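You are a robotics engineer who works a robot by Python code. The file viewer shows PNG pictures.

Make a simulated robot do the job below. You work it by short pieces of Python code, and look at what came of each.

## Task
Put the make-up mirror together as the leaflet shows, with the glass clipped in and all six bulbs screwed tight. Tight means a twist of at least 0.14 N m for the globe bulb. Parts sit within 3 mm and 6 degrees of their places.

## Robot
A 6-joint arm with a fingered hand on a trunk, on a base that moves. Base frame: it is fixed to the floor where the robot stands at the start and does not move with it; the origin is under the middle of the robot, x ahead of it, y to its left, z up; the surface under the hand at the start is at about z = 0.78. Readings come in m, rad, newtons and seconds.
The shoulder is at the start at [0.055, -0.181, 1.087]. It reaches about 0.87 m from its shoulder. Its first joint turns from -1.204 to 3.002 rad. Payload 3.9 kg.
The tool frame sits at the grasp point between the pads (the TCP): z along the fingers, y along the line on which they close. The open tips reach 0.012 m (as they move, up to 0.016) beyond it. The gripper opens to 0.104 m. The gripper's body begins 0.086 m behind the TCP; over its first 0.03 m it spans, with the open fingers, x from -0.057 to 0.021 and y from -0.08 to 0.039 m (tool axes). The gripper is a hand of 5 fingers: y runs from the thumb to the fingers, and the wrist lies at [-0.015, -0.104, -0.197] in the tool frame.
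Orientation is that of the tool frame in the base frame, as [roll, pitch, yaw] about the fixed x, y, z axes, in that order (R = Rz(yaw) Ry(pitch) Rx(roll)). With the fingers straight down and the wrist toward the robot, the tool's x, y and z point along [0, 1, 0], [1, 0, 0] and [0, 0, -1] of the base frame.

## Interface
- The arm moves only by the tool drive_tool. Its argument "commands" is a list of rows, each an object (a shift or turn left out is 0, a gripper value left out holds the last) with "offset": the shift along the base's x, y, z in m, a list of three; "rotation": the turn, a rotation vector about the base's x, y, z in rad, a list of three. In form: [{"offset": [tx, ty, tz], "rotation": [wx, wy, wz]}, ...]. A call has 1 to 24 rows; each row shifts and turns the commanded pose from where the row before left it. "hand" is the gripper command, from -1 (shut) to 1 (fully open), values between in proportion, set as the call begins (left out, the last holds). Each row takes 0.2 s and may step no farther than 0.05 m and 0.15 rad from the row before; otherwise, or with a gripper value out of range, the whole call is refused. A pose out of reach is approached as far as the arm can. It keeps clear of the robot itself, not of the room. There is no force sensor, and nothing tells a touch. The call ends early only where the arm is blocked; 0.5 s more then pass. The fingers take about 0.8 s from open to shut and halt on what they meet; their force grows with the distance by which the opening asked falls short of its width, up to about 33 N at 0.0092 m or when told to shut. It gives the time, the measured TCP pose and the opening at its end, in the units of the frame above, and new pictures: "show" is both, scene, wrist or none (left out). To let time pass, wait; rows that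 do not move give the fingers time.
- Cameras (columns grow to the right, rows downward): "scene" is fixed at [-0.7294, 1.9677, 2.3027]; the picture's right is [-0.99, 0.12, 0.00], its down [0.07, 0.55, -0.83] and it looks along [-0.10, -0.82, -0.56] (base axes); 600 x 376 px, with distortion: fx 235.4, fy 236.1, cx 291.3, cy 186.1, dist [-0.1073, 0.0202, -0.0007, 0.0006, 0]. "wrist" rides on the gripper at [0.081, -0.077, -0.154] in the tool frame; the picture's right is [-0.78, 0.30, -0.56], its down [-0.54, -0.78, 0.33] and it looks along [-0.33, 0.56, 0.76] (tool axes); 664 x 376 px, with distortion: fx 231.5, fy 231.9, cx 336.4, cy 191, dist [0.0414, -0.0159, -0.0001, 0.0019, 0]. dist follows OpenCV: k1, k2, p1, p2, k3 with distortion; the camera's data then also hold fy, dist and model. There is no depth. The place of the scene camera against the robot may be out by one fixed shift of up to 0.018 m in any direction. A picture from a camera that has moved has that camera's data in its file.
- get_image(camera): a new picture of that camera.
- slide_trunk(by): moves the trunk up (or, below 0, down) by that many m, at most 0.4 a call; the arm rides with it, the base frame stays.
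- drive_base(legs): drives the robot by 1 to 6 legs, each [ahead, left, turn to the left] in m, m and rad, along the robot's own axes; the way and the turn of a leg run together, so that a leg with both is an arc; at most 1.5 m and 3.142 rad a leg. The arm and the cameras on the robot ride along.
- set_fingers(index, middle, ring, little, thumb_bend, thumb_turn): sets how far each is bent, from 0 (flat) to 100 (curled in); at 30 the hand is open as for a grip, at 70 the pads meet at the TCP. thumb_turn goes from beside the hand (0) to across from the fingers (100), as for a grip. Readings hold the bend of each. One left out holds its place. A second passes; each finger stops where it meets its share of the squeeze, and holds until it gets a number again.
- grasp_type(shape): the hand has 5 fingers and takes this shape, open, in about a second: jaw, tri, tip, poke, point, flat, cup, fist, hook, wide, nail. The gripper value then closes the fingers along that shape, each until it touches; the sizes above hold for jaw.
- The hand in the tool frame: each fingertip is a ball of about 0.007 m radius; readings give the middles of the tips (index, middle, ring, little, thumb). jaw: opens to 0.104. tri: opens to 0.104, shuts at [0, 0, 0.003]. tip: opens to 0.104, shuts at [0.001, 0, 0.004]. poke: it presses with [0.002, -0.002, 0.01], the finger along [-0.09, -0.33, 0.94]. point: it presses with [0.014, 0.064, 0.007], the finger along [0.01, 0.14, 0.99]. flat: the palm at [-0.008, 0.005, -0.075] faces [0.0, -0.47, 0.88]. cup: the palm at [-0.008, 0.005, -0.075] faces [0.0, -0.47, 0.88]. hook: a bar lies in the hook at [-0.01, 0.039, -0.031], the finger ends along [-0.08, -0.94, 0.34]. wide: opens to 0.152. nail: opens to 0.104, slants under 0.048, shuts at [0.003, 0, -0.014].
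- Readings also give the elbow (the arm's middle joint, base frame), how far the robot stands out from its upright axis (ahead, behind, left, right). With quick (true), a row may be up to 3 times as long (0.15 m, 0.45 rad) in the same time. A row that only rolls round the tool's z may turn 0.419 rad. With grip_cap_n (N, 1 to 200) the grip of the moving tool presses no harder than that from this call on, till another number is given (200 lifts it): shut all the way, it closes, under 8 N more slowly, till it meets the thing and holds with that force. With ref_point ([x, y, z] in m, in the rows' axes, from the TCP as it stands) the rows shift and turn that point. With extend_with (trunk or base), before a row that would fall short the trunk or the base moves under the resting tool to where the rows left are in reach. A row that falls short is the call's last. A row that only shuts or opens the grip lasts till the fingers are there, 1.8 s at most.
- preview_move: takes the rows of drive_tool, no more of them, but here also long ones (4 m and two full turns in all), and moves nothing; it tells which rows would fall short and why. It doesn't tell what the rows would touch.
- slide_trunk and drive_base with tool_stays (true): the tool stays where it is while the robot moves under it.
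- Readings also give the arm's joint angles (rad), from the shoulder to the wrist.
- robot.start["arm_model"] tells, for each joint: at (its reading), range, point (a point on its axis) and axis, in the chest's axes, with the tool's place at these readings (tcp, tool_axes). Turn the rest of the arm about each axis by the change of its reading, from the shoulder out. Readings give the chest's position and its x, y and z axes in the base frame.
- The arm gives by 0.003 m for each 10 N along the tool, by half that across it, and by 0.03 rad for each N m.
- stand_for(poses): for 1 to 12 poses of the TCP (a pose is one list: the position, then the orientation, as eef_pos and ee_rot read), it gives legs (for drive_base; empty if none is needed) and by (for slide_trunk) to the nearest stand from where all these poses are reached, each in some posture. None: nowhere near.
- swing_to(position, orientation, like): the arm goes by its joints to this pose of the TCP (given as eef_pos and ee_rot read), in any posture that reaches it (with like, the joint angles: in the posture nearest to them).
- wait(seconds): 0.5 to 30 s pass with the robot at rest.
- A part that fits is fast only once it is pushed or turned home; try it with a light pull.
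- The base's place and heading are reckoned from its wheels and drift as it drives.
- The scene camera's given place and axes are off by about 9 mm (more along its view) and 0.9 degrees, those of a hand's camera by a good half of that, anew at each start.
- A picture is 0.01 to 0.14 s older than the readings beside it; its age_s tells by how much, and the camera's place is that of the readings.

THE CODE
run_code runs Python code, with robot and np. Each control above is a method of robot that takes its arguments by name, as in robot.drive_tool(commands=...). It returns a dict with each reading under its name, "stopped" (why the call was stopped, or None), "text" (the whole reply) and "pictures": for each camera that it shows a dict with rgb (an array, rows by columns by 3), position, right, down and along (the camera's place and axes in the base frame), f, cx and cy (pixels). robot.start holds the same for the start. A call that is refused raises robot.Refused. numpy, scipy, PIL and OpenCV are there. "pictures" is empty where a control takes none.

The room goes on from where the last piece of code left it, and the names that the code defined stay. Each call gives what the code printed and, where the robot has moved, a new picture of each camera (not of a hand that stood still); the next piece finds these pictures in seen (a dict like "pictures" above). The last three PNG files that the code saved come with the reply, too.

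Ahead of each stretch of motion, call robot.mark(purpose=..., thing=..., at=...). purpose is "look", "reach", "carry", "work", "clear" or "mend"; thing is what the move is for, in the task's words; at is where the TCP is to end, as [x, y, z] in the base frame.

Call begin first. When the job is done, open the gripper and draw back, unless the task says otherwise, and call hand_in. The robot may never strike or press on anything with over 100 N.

Request:
begin()

```text
The code runs in /workdir/runs/start0.
time: 0.0
eef_pos: [0.518, -0.4935, 0.9382]
ee_rot: [-3.139, -0.002, 1.569]
finger_gap: 0.1034
shape: jaw
bend: [30.0, 30.0, 30.0, 30.0, 30.0, 97.0]
fingertips: [[0.0064, 0.0577, 0.0035], [-0.0111, 0.0589, 0.0046], [-0.0281, 0.0588, 0.0], [-0.043, 0.0572, -0.019], [-0.0002, -0.0586, 0.002]]
joint angles: [0.607, 1.189, 0.0, 1.827, 1.147, -1.459, 0.237]
elbow: [0.1342, -0.4897, 0.9874]
trunk travel left (down, up): [-0.2, 0.257]
robot x, y, heading: [0.0021, -0.0021, 0.002]
stands out: [0.594, 0.284, 0.284, 0.563]
chest position: [0.0192, -0.0047, 1.0942]
chest axes: [[0.9847, 0.0007, -0.174], [0.0, 1.0, 0.0041], [0.174, -0.004, 0.9847]]
at 0 s; pictures: scene, wrist
```

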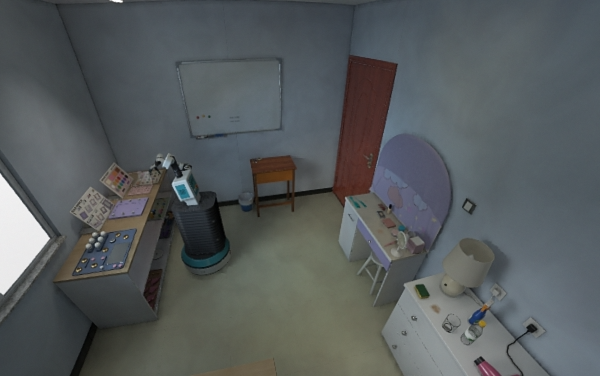

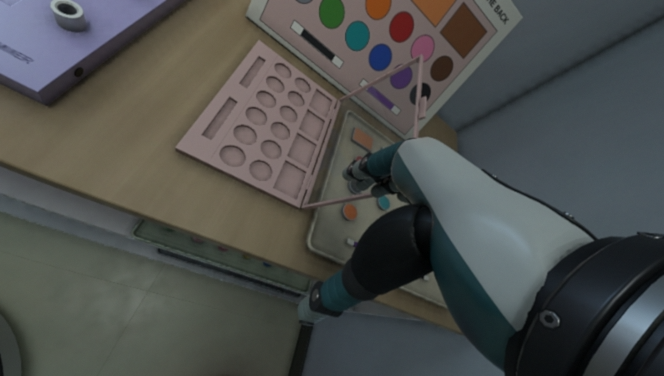

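```python
import numpy as np, cv2, json
from PIL import Image
s=robot.start
print(s.keys())
for k,v in s.items():
    if k not in('pictures','text'): print(k,v)
for c,p in s['pictures'].items():
    print(c,{k:v for k,v in p.items() if k!='rgb'})
im=Image.fromarray(s['pictures']['scene']['rgb'])
im.crop((40,140,240,330)).resize((1400,1330),Image.LANCZOS).save('a.png')
Image.fromarray(s['pictures']['wrist']['rgb']).resize((1328,752),Image.LANCZOS).save('b.png')
```

```text
dict_keys(['stopped', 'text', 'time', 'eef_pos', 'ee_rot', 'finger_gap', 'shape', 'bend', 'fingertips', 'joint angles', 'elbow', 'trunk travel left (down, up)', 'robot x, y, heading', 'stands out', 'chest position', 'chest axes', 'pictures', 'arm_model'])
stopped None
time 0.0
eef_pos [0.518, -0.4935, 0.9382]
ee_rot [-3.139, -0.002, 1.569]
finger_gap 0.1034
shape jaw
bend [30.0, 30.0, 30.0, 30.0, 30.0, 97.0]
fingertips [[0.0064, 0.0577, 0.0035], [-0.0111, 0.0589, 0.0046], [-0.0281, 0.0588, 0.0], [-0.043, 0.0572, -0.019], [-0.0002, -0.0586, 0.002]]
joint angles [0.607, 1.189, 0.0, 1.827, 1.147, -1.459, 0.237]
elbow [0.1342, -0.4897, 0.9874]
trunk travel left (down, up) [-0.2, 0.257]
robot x, y, heading [0.0021, -0.0021, 0.002]
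stands out [0.594, 0.284, 0.284, 0.563]
chest position [0.0192, -0.0047, 1.0942]
chest axes [[0.9847, 0.0007, -0.174], [0.0, 1.0, 0.0041], [0.174, -0.004, 0.9847]]
arm_model {'at': [0.60703, 1.18787, 0.0, 1.82649, 1.14686, -1.45944, 0.23649], 'range': [[-1.15192, 2.96706], [-0.40143, 2.56563], [0.0, 0.0], [0.03491, 2.51327], [-2.86234, 2.86234], [-2.00713, 2.00713], [-3.00197, 3.00197]], 'point': [[0.0379, -0.1072, 0.0013], [0.0379, -0.1769, 0.0015], [0.059, -0.2691, -0.0285], [0.1328, -0.4843, -0.0816], [0.217, -0.4881, -0.0249], [0.3792, -0.4993, 0.1159], [0.4195, -0.4996, 0.0784]], 'axis': [[-0.0007, -1.0, 0.004], [-0.8204, -0.0017, -0.5718], [0.0, 0.0, 0.0], [-0.5306, -0.3702, 0.7625], [0.7399, 0.2366, 0.6298], [0.1587, -0.9711, 0.1784], [0.732, -0.0056, -0.6813]], 'slides': [False, False, False, False, False, False, False], 'tcp': [0.5165, -0.4857, -0.0602], 'tool_axes': [[0.001, 1.0, -0.0071], [0.9847, 0.0002, 0.1745], [0.1745, -0.0071, -0.9846]]}
scene {'position': array([-0.7294,  1.9677,  2.3027]), 'right': array([-0.9922,  0.1247,  0.    ]), 'down': array([ 0.0696,  0.554 , -0.8296]), 'along': array([-0.1035, -0.8231, -0.5583]), 'f': 235.4, 'cx': 291.3, 'cy': 186.1, 'fy': 236.1, 'dist': array([-0.1073,  0.0202, -0.0007,  0.0006,  0.    ]), 'model': 'radial', 'age_s': 0.04}
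wrist {'position': array([ 0.4412, -0.4145,  1.0933]), 'right': array([ 0.2967, -0.775 ,  0.558 ]), 'down': array([-0.7774, -0.5354, -0.3302]), 'along': array([ 0.5546, -0.3358, -0.7613]), 'f': 231.5, 'cx': 336.4, 'cy': 191.0, 'fy': 231.9, 'dist': array([ 0.0414, -0.0159, -0.0001,  0.0019,  0.    ]), 'model': 'radial', 'age_s': 0.026}
at 0 s; pictures: a.png, b.png
```

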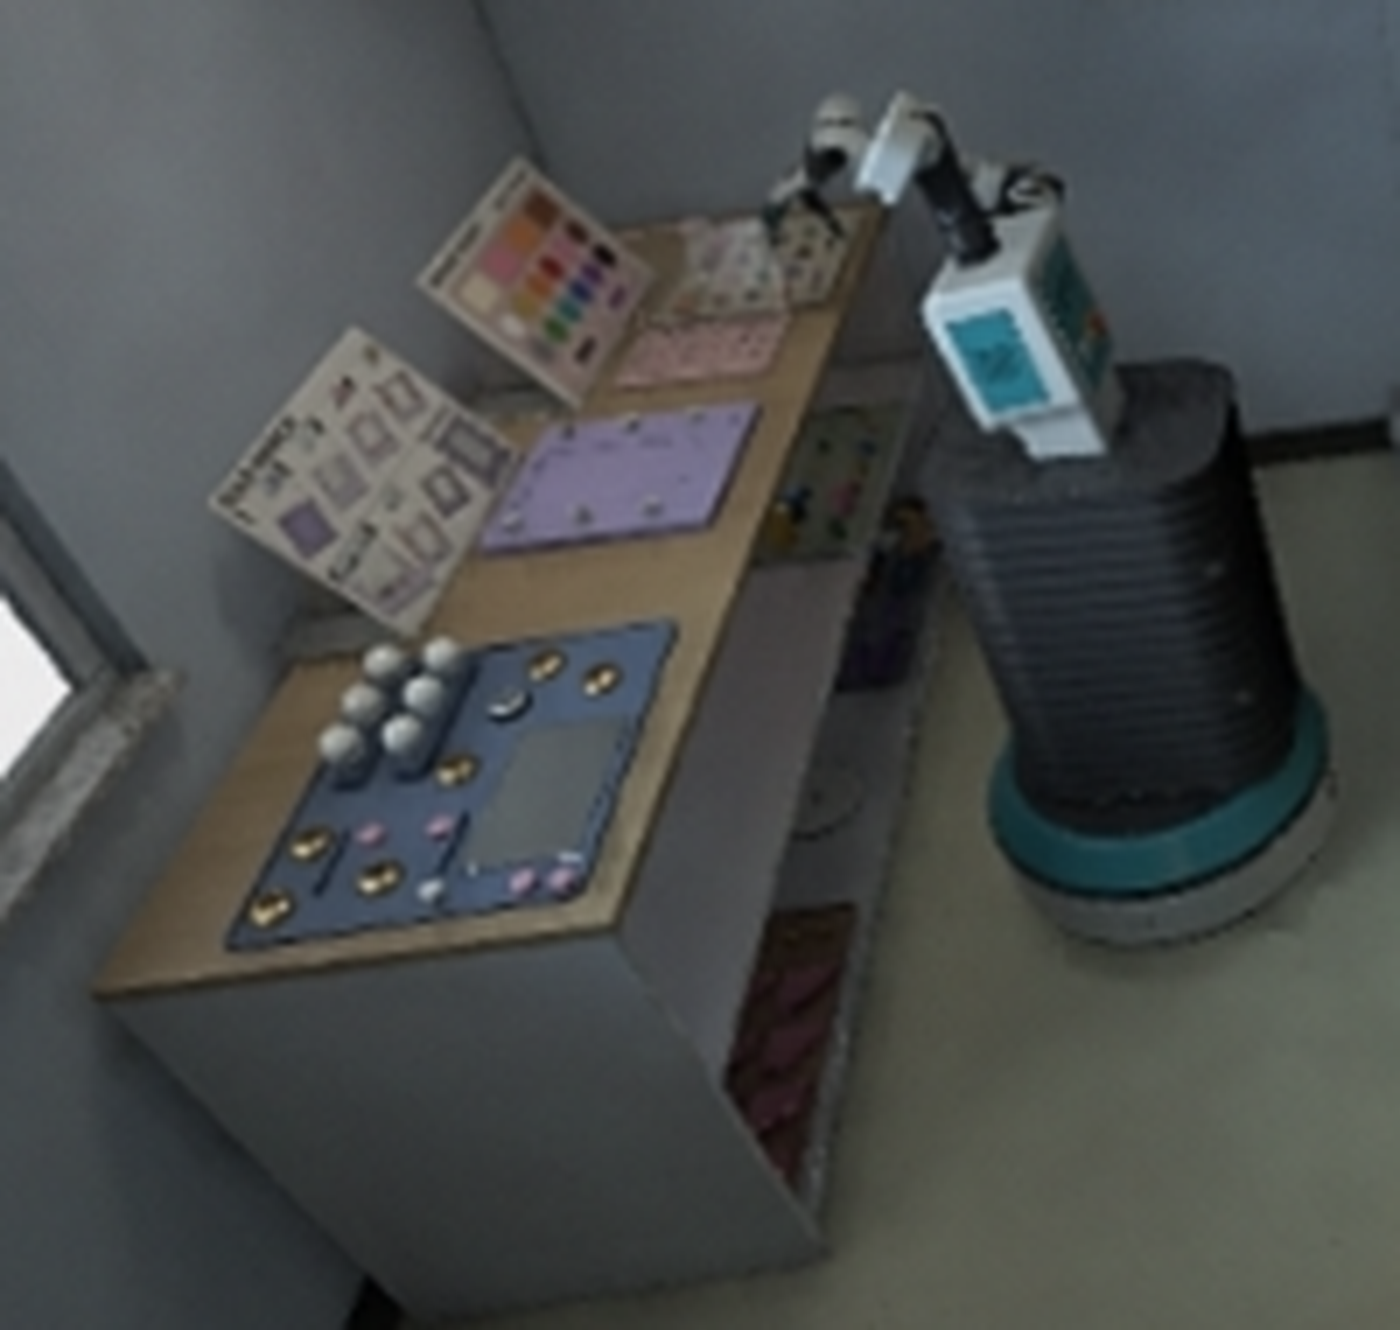

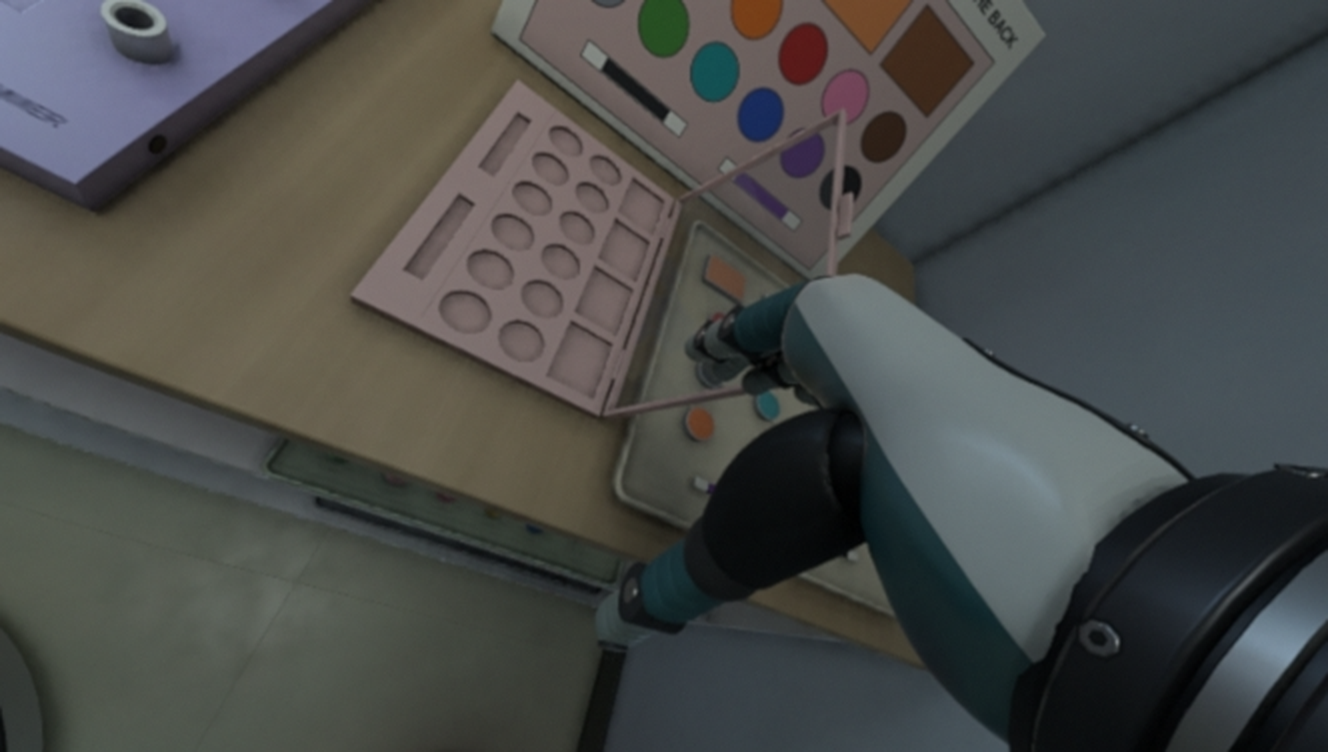

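```python
from scipy.spatial.transform import Rotation as Rot
np.set_printoptions(precision=4,suppress=True,linewidth=160)
def K(p): return np.array([[p['f'],0,p['cx']],[0,p.get('fy',p['f']),p['cy']],[0,0,1.]])
def CR(p):
    M=np.array([p['right'],p['down'],p['along']],float)
    U,S,V=np.linalg.svd(M); return U@V
def ray(p,u,v):
    n=cv2.undistortPointsIter(np.array([[[u,v]]],float),K(p),np.array(p['dist'],float),None,None,(3,100,1e-10))[0,0]
    d=CR(p).T@np.array([n[0],n[1],1]); return d/np.linalg.norm(d)
def onz(p,u,v,z):
    d=ray(p,u,v); o=np.array(p['position']); return o+d*(z-o[2])/d[2]
def proj(p,X):
    X=np.atleast_2d(np.array(X,float)); Xc=(X-np.array(p['position']))@CR(p).T
    uv,_=cv2.projectPoints(Xc,np.zeros(3),np.zeros(3),K(p),np.array(p['dist'],float)); return uv[:,0]
sc=s['pictures']['scene']; w0=s['pictures']['wrist']
def A(x,y): return (40+x/7-0.5,140+y/7-0.5)
for n,(x,y) in dict(benchFL=(615,930),benchBL=(95,995),benchFR=(885,207),mirFL=(712,522),mirFR=(762,402),mirBL=(470,552),mirBR=(555,420),matFL=(572,897),matFR=(676,622),matBL=(226,945),glass1=(625,720),glass2=(580,852),glass3=(470,865),glass4=(535,725),leafL=(415,635),leafR=(530,450)).items():
    print(n,onz(sc,*A(x,y),0.78))
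for n,(x,y) in dict(mirc=(97,210),palFL=(352,298),palFR=(603,414),palBL=(518,82),card=(495,38),card2=(815,283),edge=(0,328),edge2=(900,660)).items():
    print(n,onz(w0,x/2,y/2,0.78))
print(s['text'])
```

```text
benchFL [0.417  0.7636 0.78  ]
benchBL [1.0022 0.816  0.78  ]
benchFR [ 0.611  -0.8919  0.78  ]
mirFL [0.5795 0.0404 0.78  ]
mirFR [ 0.6151 -0.2605  0.78  ]
mirBL [0.9335 0.0733 0.78  ]
mirBR [ 0.9562 -0.25    0.78  ]
matFL [0.4891 0.7135 0.78  ]
matFR [0.5474 0.2535 0.78  ]
matBL [0.8844 0.7566 0.78  ]
glass1 [0.5426 0.4342 0.78  ]
glass2 [0.5084 0.6474 0.78  ]
glass3 [0.6392 0.658  0.78  ]
glass4 [0.6631 0.4335 0.78  ]
leafL [0.925  0.2469 0.78  ]
leafR [ 0.9602 -0.1717  0.78  ]
mirc [ 0.5536 -0.2238  0.78  ]
palFL [ 0.5829 -0.3307  0.78  ]
palFR [ 0.6059 -0.5069  0.78  ]
palBL [ 0.8467 -0.3034  0.78  ]
card [ 0.8727 -0.2661  0.78  ]
card2 [ 0.9281 -0.6901  0.78  ]
edge [ 0.4856 -0.2418  0.78  ]
edge2 [ 0.5507 -0.8803  0.78  ]
time: 0.0
eef_pos: [0.518, -0.4935, 0.9382]
ee_rot: [-3.139, -0.002, 1.569]
finger_gap: 0.1034
shape: jaw
bend: [30.0, 30.0, 30.0, 30.0, 30.0, 97.0]
fingertips: [[0.0064, 0.0577, 0.0035], [-0.0111, 0.0589, 0.0046], [-0.0281, 0.0588, 0.0], [-0.043, 0.0572, -0.019], [-0.0002, -0.0586, 0.002]]
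joint angles: [0.607, 1.189, 0.0, 1.827, 1.147, -1.459, 0.237]
elbow: [0.1342, -0.4897, 0.9874]
trunk travel left (down, up): [-0.2, 0.257]
robot x, y, heading: [0.0021, -0.0021, 0.002]
stands out: [0.594, 0.284, 0.284, 0.563]
chest position: [0.0192, -0.0047, 1.0942]
chest axes: [[0.9847, 0.0007, -0.174], [0.0, 1.0, 0.0041], [0.174, -0.004, 0.9847]]
at 0 s; pictures: none, as the robot has not moved
```

```python
import time
from scipy.optimize import least_squares
AM=s['arm_model']
q0=np.array(AM['at']); PT=np.array(AM['point']); AX=np.array(AM['axis']); RG=np.array(AM['range'])
T0p=np.array(AM['tcp']); T0R=np.array(AM['tool_axes']).T
U_,_,V_=np.linalg.svd(T0R); T0R=U_@V_
JI=[0,1,3,4,5,6]
def fk_chest(q,allpts=False):
    R=np.eye(3); t=np.zeros(3); pts=[]
    for i in range(7):
        pts.append(R@PT[i]+t)
        if i==2: continue
        a=AX[i]/np.linalg.norm(AX[i]); Ri=Rot.from_rotvec(a*(q[i]-q0[i])).as_matrix()
        t=R@(PT[i]-Ri@PT[i])+t; R=R@Ri
    if allpts: return R@T0p+t,R@T0R,np.array(pts)
    return R@T0p+t,R@T0R
def chest(r):
    C=np.array(r['chest axes']).T; U,_,V=np.linalg.svd(C); return np.array(r['chest position']),U@V
def Rm(e): return Rot.from_euler('xyz',e).as_matrix()
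def eul(R): return Rot.from_matrix(R).as_euler('xyz')
def Rz(a): return Rot.from_rotvec([0,0,a]).as_matrix()
def Rv(v): return Rot.from_rotvec(v).as_matrix()
def ik(p,R,ch,qs):
    cp,cR=ch; pc=cR.T@(np.array(p)-cp); Rc=cR.T@R
    def f(x):
        q=np.zeros(7); q[JI]=x; a,b=fk_chest(q)
        return np.r_[a-pc,0.2*Rot.from_matrix(b@Rc.T).as_rotvec()]
    x0=np.clip(np.array(qs)[JI],RG[JI,0]+1e-3,RG[JI,1]-1e-3)
    r=least_squares(f,x0,bounds=(RG[JI,0],RG[JI,1]),max_nfev=40)
    q=np.zeros(7); q[JI]=r.x; return q,np.linalg.norm(r.fun)
cp,cR=chest(s); a,b=fk_chest(s['joint angles']); print(cR@a+cp, eul(cR@b))
R0=Rm(s['ee_rot'])
CAMp=R0.T@(w0['position']-np.array(s['eef_pos'])); CAMR=CR(w0)@R0  # rows: right,down,along in tool axes
print(CAMp,CAMR)
# leaflet corners from the scene picture
for n,(x,y) in dict(TL=(207,500),TR=(352,325)).items():
    for z in (1.0,1.05,1.1): print(n,onz(sc,*A(x,y),z))
def tool_from_cam(cpos,Rc):
    R=Rc.T@CAMR; return np.array(cpos)-R@CAMp,R
def fakecam(p,R):
    c=dict(w0); c['position']=np.array(p)+R@CAMp; M=CAMR@R.T; c['right'],c['down'],c['along']=M; return c
```

```text
[ 0.5173 -0.4899  0.9435] [3.1405 0.0038 1.5707]
[ 0.0792 -0.0773 -0.1547] [[-0.7733  0.2967 -0.5603]
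 [-0.5374 -0.7756  0.3311]
 [-0.3363  0.5572  0.7592]]
TL [1.1401 0.202  1.    ]
TL [1.0683 0.2698 1.05  ]
TL [0.9966 0.3375 1.1   ]
TR [ 1.1819 -0.2239  1.    ]
TR [ 1.1086 -0.1397  1.05  ]
TR [ 1.0352 -0.0556  1.1   ]
at 0 s; pictures: none, as the robot has not moved
```

```python
handpoly=np.array([(295,322),(305,280),(350,255),(362,225),(343,185),(340,165),(370,148),(410,134),(445,138),(490,168),(600,232),(664,228),(664,376),(500,376),(460,335),(400,300),(345,320)],np.int32)
mask=np.zeros((376,664),np.uint8); cv2.fillPoly(mask,[handpoly],1); mask[300:,300:]=1
free=cv2.distanceTransform(np.pad(1-mask,1).astype(np.uint8),cv2.DIST_L2,3)[1:-1,1:-1]
L=np.array([[0.89,0.27,0.78],[0.93,-0.15,0.78],[1.07,-0.135,1.05],[1.03,0.285,1.05]])
g=np.array([L[0]*(1-a)*(1-b)+L[1]*a*(1-b)+L[2]*a*b+L[3]*(1-a)*b for a in np.linspace(0,1,7) for b in np.linspace(0,1,5)])
nL=np.cross(L[1]-L[0],L[3]-L[0]); nL/=np.linalg.norm(nL); print(nL)
HB=np.array([[x,y,z] for x in(-0.058,0.024) for y in(-0.068,0.074) for z in(-0.129,0.011)])
rng=np.random.default_rng(0)
def score(x):
    p=x[:3]; R=Rv(x[3:])@R0; c=fakecam(p,R)
    Xc=(g-c['position'])@CR(c).T
    if Xc[:,2].min()<0.05 or np.abs(Xc[:,:2]/Xc[:,2:]).max()>1.7: return -9
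    uv=proj(c,g); pen=0
    for u,v in uv:
        if u<0 or v<0 or u>663 or v>375: pen+=0.05+0.002*max(-u,-v,u-663,v-375)
        elif free[int(v),int(u)]<8: pen+=0.05
    G=uv.reshape(7,5,2); ra=np.linalg.norm(np.diff(G,axis=0),axis=2)/70; rb=np.linalg.norm(np.diff(G,axis=1),axis=2)/75
    res=0.5*min(ra.min(),rb.min())+0.25*(ra.mean()+rb.mean())
    H=p+HB@R.T
    pen+=10*max(0,0.07-((H-L[0])@nL).min())+10*max(0,0.88-H[:,2].min())
    return res-pen-0.03*np.linalg.norm(x[3:])
best=[]
for t in range(6):
    x=np.r_[0.8,-0.05,1.0,0,-0.6,0]+rng.normal(size=6)*[.03,.05,.03,.2,.2,.3]; sx=score(x)
    for i in range(2500):
        y=x+rng.normal(size=6)*np.array([.01,.01,.01,.05,.05,.05])*rng.choice([.3,1,2]); sy=score(y)
        if sy>sx: x,sx=y,sy
    q,e=ik(x[:3],Rv(x[3:])@R0,chest(s),s['joint angles'])
    print(sx,x,q,e,proj(fakecam(x[:3],Rv(x[3:])@R0),L).round().tolist())
```

```text
[-0.8827 -0.0841  0.4624]
0.6225301997721541 [ 0.8274 -0.17    1.0095  0.4393 -0.4353 -0.007 ] [ 1.3651  0.0271  0.      0.9723  0.3459 -1.0578  0.1705] 2.7512103966667374e-13 [[10.0, 236.0], [296.0, 285.0], [337.0, 105.0], [35.0, 21.0]]
0.6562223735424987 [ 0.8686 -0.0947  1.0801 -0.3527 -0.7441  0.7293] [ 1.5998 -0.1117  0.      0.6659  0.3967 -0.8469 -0.9507] 4.9043507434424916e-12 [[9.0, 16.0], [104.0, 360.0], [339.0, 252.0], [259.0, 13.0]]
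0.6711885017372888 [ 0.8877 -0.1691  1.0208  0.4119 -0.4188  0.1798] [ 1.716   0.0487  0.      0.2862  0.6013 -0.7503 -0.2542] 0.02627472179564614 [[9.0, 222.0], [279.0, 325.0], [353.0, 131.0], [69.0, 17.0]]
-9 [ 0.8136 -0.0493  0.9641  0.1255 -1.0537 -0.7532] [ 1.1846 -0.3902  0.      0.5183 -1.8208 -0.9437  2.0585] 1.1606824849275548e-11 [[1030054993.0, -698465928.0], [298.0, 315.0], [260.0, 131.0], [117234.0, 31587.0]]
0.5762482298599669 [ 0.7729 -0.0319  1.0384  0.2318 -0.4724 -0.343 ] [ 1.3062 -0.4014  0.      1.0893 -0.5243 -1.1986  0.631 ] 0.010525764303891311 [[14.0, 280.0], [323.0, 261.0], [350.0, 113.0], [11.0, 12.0]]
0.6809232847414615 [ 0.8574 -0.1941  0.9527  0.5643 -0.4093  0.0225] [ 1.6091  0.1157  0.      0.3077  0.7413 -0.761  -0.1917] 0.0002927699578727363 [[8.0, 234.0], [297.0, 279.0], [329.0, 65.0], [18.0, 13.0]]
at 0 s; pictures: none, as the robot has not moved
```

```python
from scipy.spatial.transform import Slerp
import pickle,os
ST={'r':s,'p':np.array(s['eef_pos']),'R':Rm(s['ee_rot'])}
PICS={}
def rows_for(wps,step=0.04,rstep=0.12,p0=None,R0_=None,smooth=0):
    P=[ST['p'] if p0 is None else p0]; RR=[ST['R'] if R0_ is None else R0_]
    for w in wps:
        p,R=np.array(w[0],float),w[1]; st=w[2] if len(w)>2 else step; rs=w[3] if len(w)>3 else rstep
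        pa,Ra=P[-1],RR[-1]; rv=Rot.from_matrix(R@Ra.T).as_rotvec()
        n=max(1,int(np.ceil(max(np.linalg.norm(p-pa)/st,np.linalg.norm(rv)/rs)-1e-6)))
        for k in range(1,n+1): P.append(pa+(p-pa)*k/n); RR.append(Rv(rv*k/n)@Ra)
    P=np.array(P)
    for _ in range(smooth):
        P[1:-1]=0.25*P[:-2]+0.5*P[1:-1]+0.25*P[2:]
    rows=[{'offset':(P[i+1]-P[i]).tolist(),'rotation':Rot.from_matrix(RR[i+1]@RR[i].T).as_rotvec().tolist()} for i in range(len(P)-1)]
    return rows,P,RR
def brief(r):
    print('t',r['time'],'pos',r['eef_pos'],'rot',r['ee_rot'],'gap',r['finger_gap'],'q',r['joint angles'],'stopped',r['stopped'])
def go(wps,quiet=False,step=0.04,rstep=0.12,smooth=0,**kw):
    rows,P,RR=rows_for(wps,step,rstep,smooth=smooth)
    for i in range(0,len(rows),24):
        r=robot.drive_tool(commands=rows[i:i+24],**kw); ST['r']=r
        if r['stopped']:
            print('STOPPED',r['text']); ST['p']=np.array(r['eef_pos']); ST['R']=Rm(r['ee_rot']); return r
        j=min(i+24,len(rows)); ST['p']=P[j].copy(); ST['R']=RR[j]
    if not quiet:
        brief(r); print('  err mm',(np.array(r['eef_pos'])-ST['p'])*1000,'rad',Rot.from_matrix(Rm(r['ee_rot'])@ST['R'].T).as_rotvec())
    return r
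def prev(wps,**k):
    rows,P,RR=rows_for(wps,**k); print(len(rows),robot.preview_move(commands=rows[:24])['text'])
def snap(name,n=4,cam='wrist'):
    ims=[];
    for i in range(n):
        r=robot.get_image(camera=cam); p=r['pictures'][cam]; ims.append(p['rgb'].astype(float))
    p=dict(p); p['rgb']=np.mean(ims,0); p['r']={k:v for k,v in ST['r'].items() if k!='pictures'}; PICS[name]=p
    pickle.dump(PICS,open('pics.pkl','wb')); return p
def enh(a,gain=None,gamma=0.8):
    a=np.array(a,float); 
    if gain is None: gain=240/max(30,np.percentile(a,99.5))
    return (255*np.clip(a*gain/255,0,1)**gamma).astype(np.uint8)
def show(p,fn='a.png',box=None,z=2,gamma=0.8):
    a=p['rgb'] if isinstance(p,dict) else p
    if box: a=a[box[1]:box[3],box[0]:box[2]]
    a=enh(a,gamma=gamma); a=cv2.resize(a,None,fx=z,fy=z,interpolation=cv2.INTER_CUBIC); Image.fromarray(a).save(fn); return a
Rl=Rv([0.44,-0.44,0])@R0
wp=[([0.53,-0.36,1.0],Rv([0.15,-0.15,0])@R0),([0.82,-0.16,1.01],Rl)]
prev(wp,smooth=2)
robot.mark(purpose='look',thing='leaflet',at=[0.82,-0.16,1.01])
r=go(wp,smooth=2)
p=snap('leaf1'); show(p)
print(r['text'])
```

```text
13 every row is in reach
fingertips at the last pose, as now bent (base frame): [[0.872, -0.158, 1.036], [0.875, -0.173, 1.028], [0.874, -0.19, 1.025], [0.866, -0.211, 1.033], [0.766, -0.153, 0.986]]
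t 3.8 pos [0.8178, -0.1618, 1.0134] rot [2.671, -0.429, 1.672] gap 0.1037 q [1.326, 0.009, 0.0, 1.079, 0.314, -1.107, 0.201] stopped None
  err mm [-2.2 -1.8  3.4] rad [ 0.002  -0.0035 -0.0028]
time: 3.8
eef_pos: [0.8178, -0.1618, 1.0134]
ee_rot: [2.671, -0.429, 1.672]
finger_gap: 0.1037
shape: jaw
bend: [30.0, 30.0, 30.0, 30.0, 30.0, 97.0]
fingertips: [[0.0064, 0.0577, 0.0035], [-0.0111, 0.0589, 0.0046], [-0.0281, 0.0588, 0.0], [-0.043, 0.0572, -0.019], [-0.0002, -0.0586, 0.002]]
joint angles: [1.326, 0.009, 0.0, 1.079, 0.314, -1.107, 0.201]
elbow: [0.3696, -0.1847, 0.981]
joints allow a turn about the tool's z of: [1.222, -0.698]
trunk travel left (down, up): [-0.2, 0.257]
robot x, y, heading: [0.0021, -0.0021, 0.002]
stands out: [0.884, 0.284, 0.284, 0.292]
chest position: [0.0191, -0.0028, 1.0929]
chest axes: [[0.9845, 0.0004, -0.1756], [0.0, 1.0, 0.002], [0.1756, -0.002, 0.9845]]
at 4 s; pictures: scene, wrist, a.png
```

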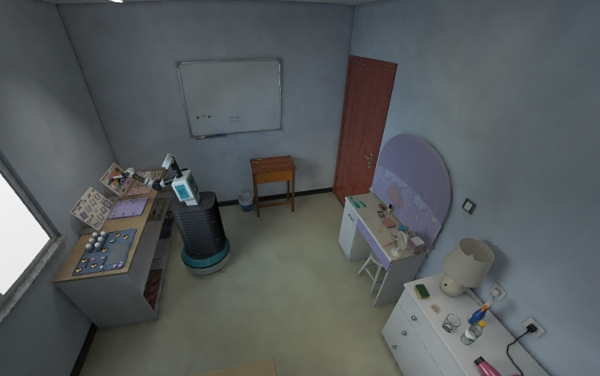

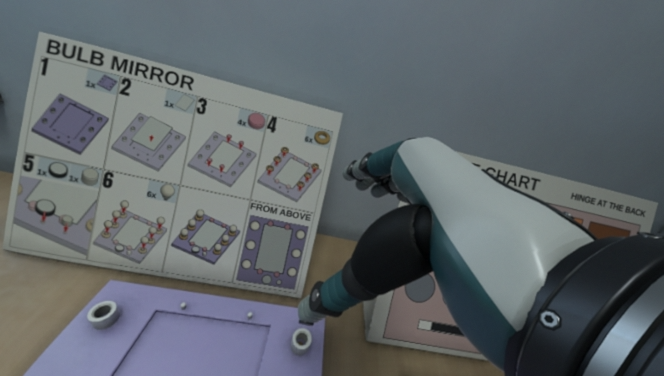

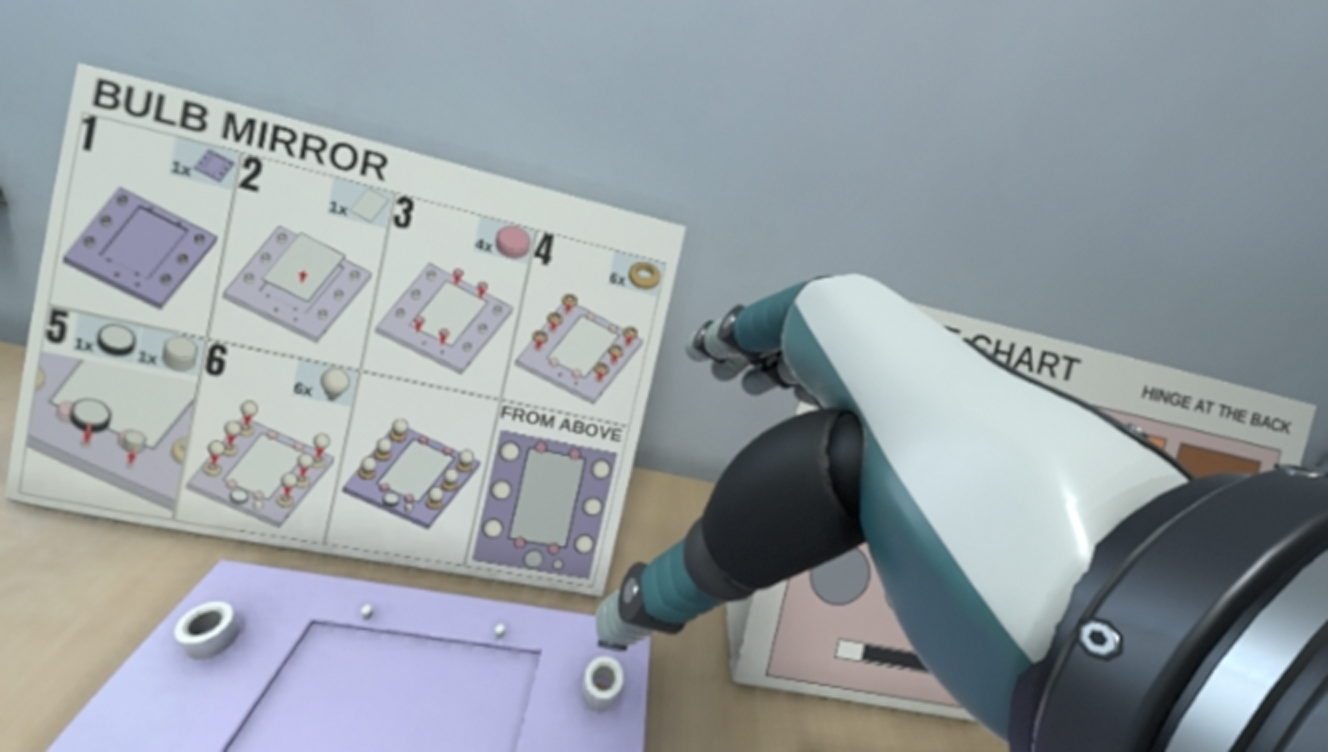

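```python
p=snap('leaf1',n=12)
def und(p,uv): return cv2.undistortPointsIter(np.array(uv,float).reshape(-1,1,2),K(p),np.array(p['dist'],float),None,None,(3,100,1e-10))[:,0]
def rectify(p,corners,W,H):
    n=und(p,corners); Hm=cv2.getPerspectiveTransform(np.float32([[0,0],[W,0],[W,H],[0,H]]),np.float32(n))
    g=np.stack(np.meshgrid(np.arange(W),np.arange(H)),-1).reshape(-1,1,2).astype(np.float32)
    n=cv2.perspectiveTransform(g,Hm)[:,0]
    uv,_=cv2.projectPoints(np.c_[n,np.ones(len(n))].astype(float),np.zeros(3),np.zeros(3),K(p),np.array(p['dist'],float))
    uv=uv.reshape(H,W,2).astype(np.float32)
    return cv2.remap(p['rgb'].astype(np.float32),uv[...,0],uv[...,1],cv2.INTER_LANCZOS4)
a=rectify(p,[(39,31.5),(342.5,112.5),(301,298),(3,249)],2100,1480)
b=a+1.2*(a-cv2.GaussianBlur(a,(0,0),7))
Image.fromarray(enh(b[150:820,:1100])).resize((1650,1005),Image.LANCZOS).save('a.png')
Image.fromarray(enh(b[150:820,1000:])).resize((1650,1005),Image.LANCZOS).save('b.png')
Image.fromarray(enh(b[780:,:])).save('c.png')
```

```text
at 4 s; pictures: a.png, b.png
```

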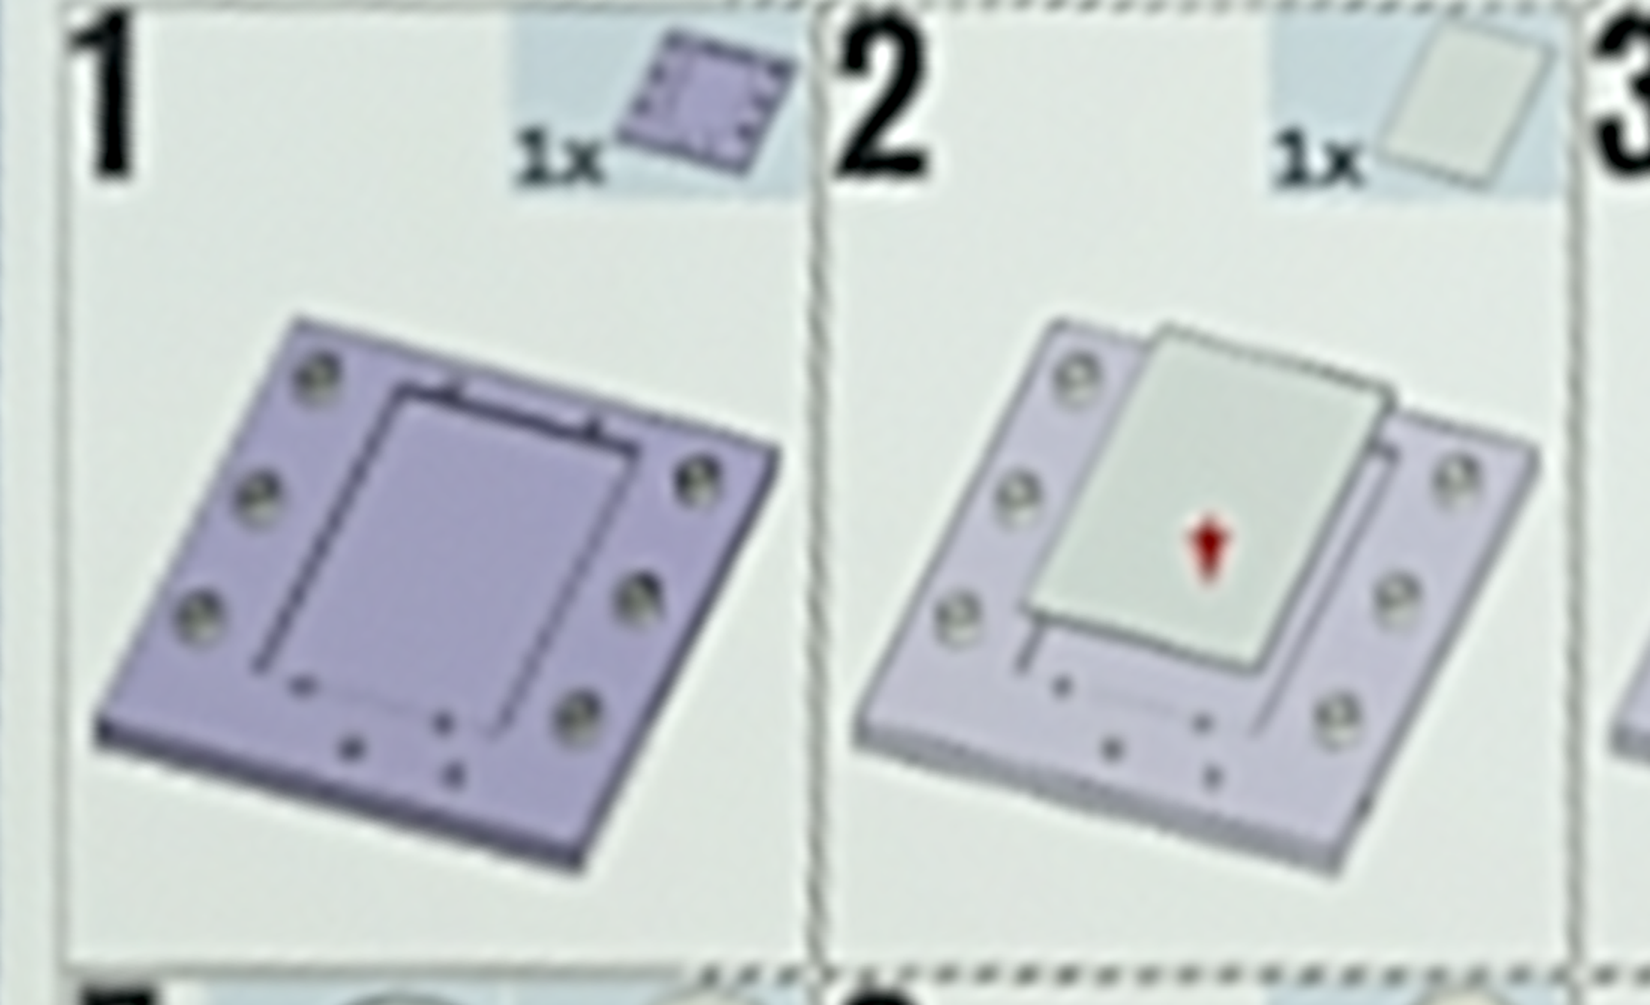

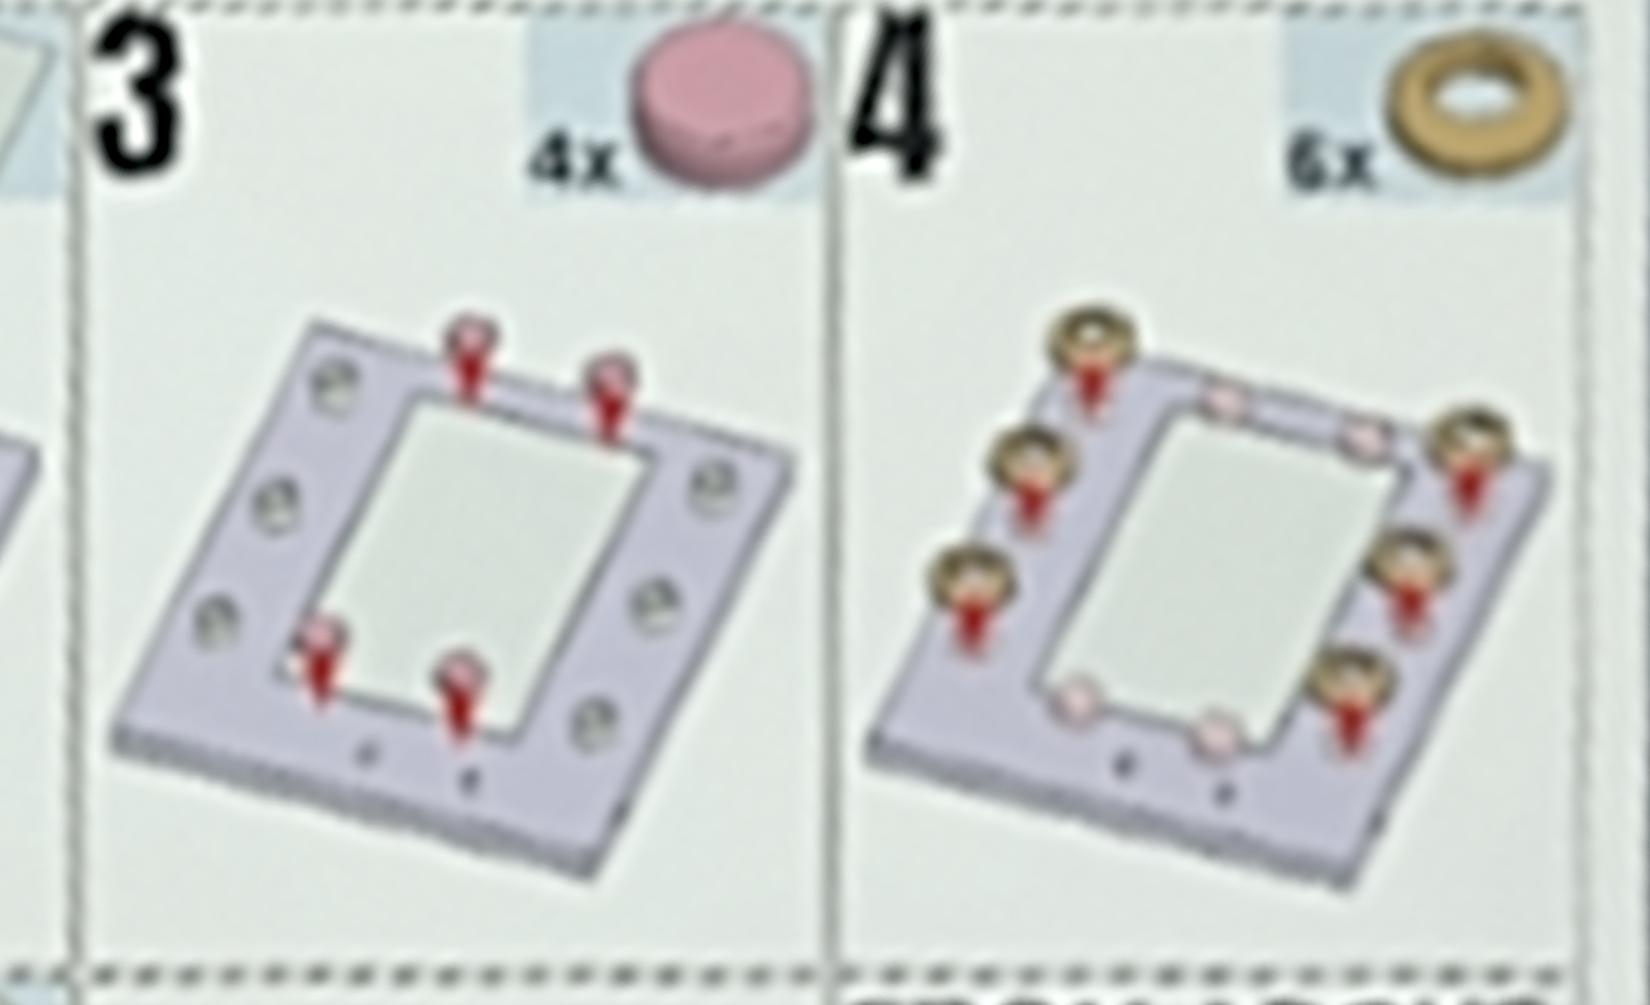

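View /workdir/runs/start0/c.png

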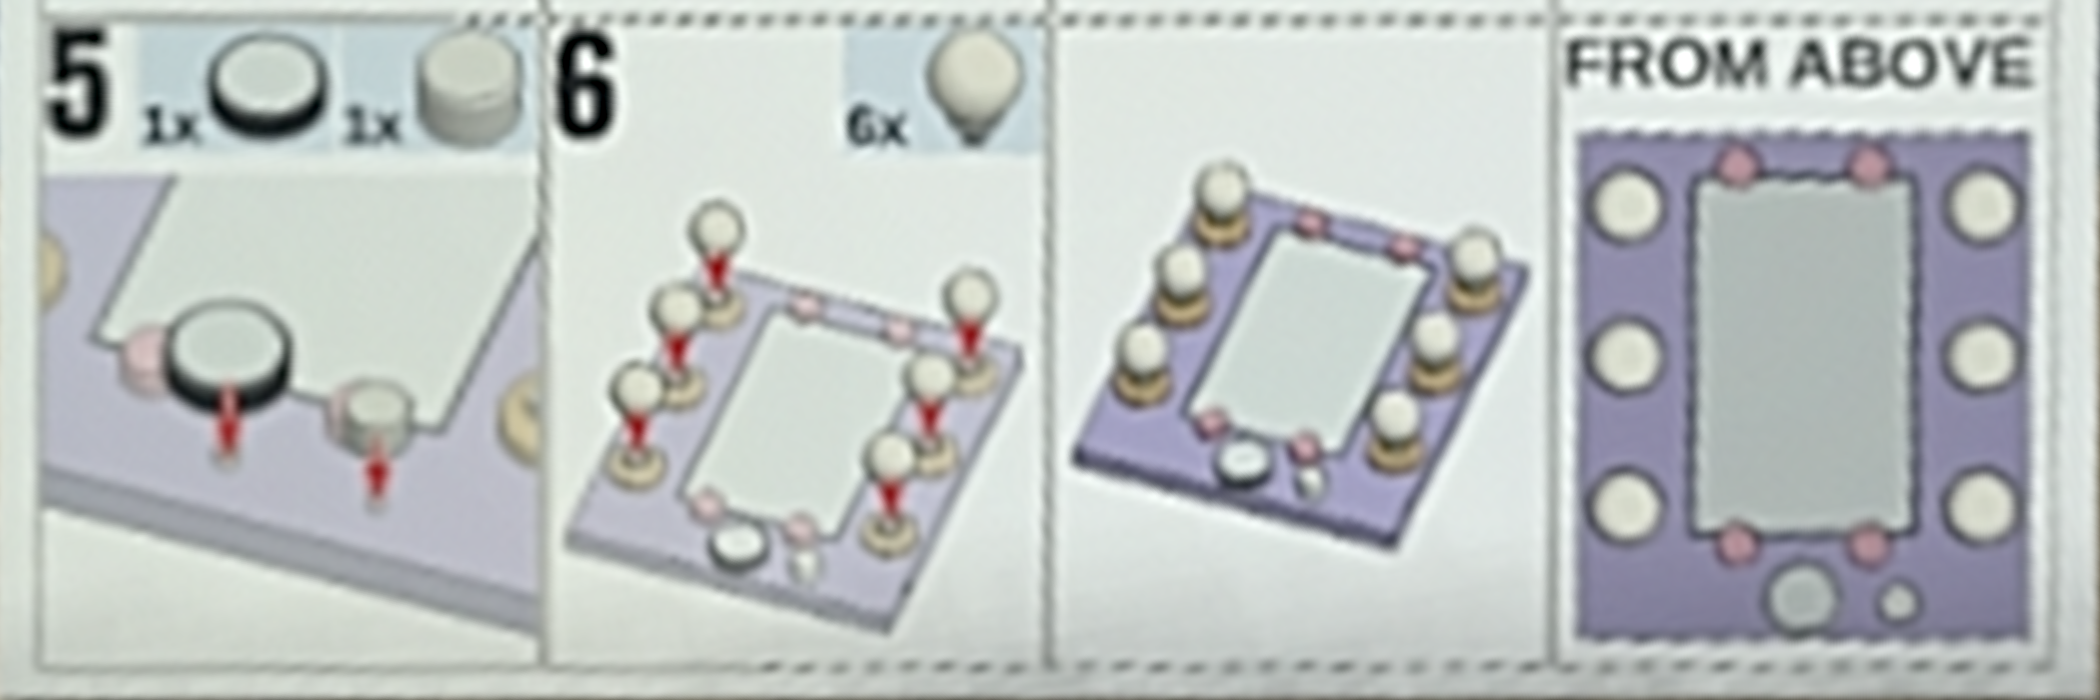

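```python
p=PICS['leaf1']
for n,(x,y,z) in dict(FL=(221,562,.8),FR=(650,617,.8),recL=(311,620,.8),recR=(541,650,.8),sockL=(205,622,.815),sockR=(603,675,.815),pegL=(366,612,.805),pegR=(500,631,.805),leafBL=(6,498,.78),leafBR=(602,596,.78)).items():
    print(n,onz(p,x/2-.25,y/2-.25,z))
for n,(x,y,z) in dict(c=(76,186,.8),cb=(97,210,.78),sock=(133,17,.815)).items(): print(n,onz(w0,x/2-.25,y/2-.25,z))
for n,(x,y,z) in dict(b1=(382,662,.85),b2=(442,655,.85),b3=(340,745,.85),b4=(402,733,.85),r1=(545,665,.79),r2=(600,680,.79),r3=(455,770,.79),r4=(310,843,.79),r5=(378,878,.79),r6=(267,908,.79),mag=(508,703,.79),p1=(370,832,.79),p2=(440,826,.79),p3=(522,880,.79),p4=(562,878,.79),kn=(430,890,.79),sFR=(735,412,.81),sFL=(655,505,.81),sBL=(513,520,.81),sBR=(568,428,.81)).items():
    print(n,onz(sc,*A(x,y),z))
q=snap('sc1',n=16,cam='scene'); show(q,box=(60,220,150,285),z=16)
```

```text
FL [0.8519 0.0992 0.8   ]
FR [ 0.8879 -0.1932  0.8   ]
recL [0.8307 0.0228 0.8   ]
recR [ 0.8459 -0.1223  0.8   ]
sockL [0.8097 0.0659 0.815 ]
sockR [ 0.833  -0.1666  0.815 ]
pegL [ 0.8405 -0.0062  0.805 ]
pegR [ 0.8488 -0.092   0.805 ]
leafBL [0.8661 0.2732 0.78  ]
leafBR [ 0.9073 -0.1538  0.78  ]
c [ 0.5515 -0.2228  0.8   ]
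cb [ 0.5537 -0.2235  0.78  ]
sock [ 0.6389 -0.179   0.815 ]
b1 [0.8683 0.3743 0.85  ]
b2 [0.7896 0.3678 0.85  ]
b3 [0.8435 0.5191 0.85  ]
b4 [0.7707 0.5045 0.85  ]
r1 [0.6918 0.3335 0.79  ]
r2 [0.6004 0.3684 0.79  ]
r3 [0.7257 0.5137 0.79  ]
r4 [0.856  0.6199 0.79  ]
r5 [0.7375 0.6789 0.79  ]
r6 [0.8541 0.7147 0.79  ]
mag [0.7107 0.4009 0.79  ]
p1 [0.7863 0.6075 0.79  ]
p2 [0.6991 0.604  0.79  ]
p3 [0.5541 0.6931 0.79  ]
p4 [0.5056 0.6934 0.79  ]
kn [0.6622 0.7006 0.79  ]
sFR [ 0.6238 -0.1941  0.81  ]
sFL [0.6588 0.0297 0.81  ]
sBL [0.8693 0.043  0.81  ]
sBR [ 0.89   -0.1818  0.81  ]
at 4 s; pictures: a.png
```

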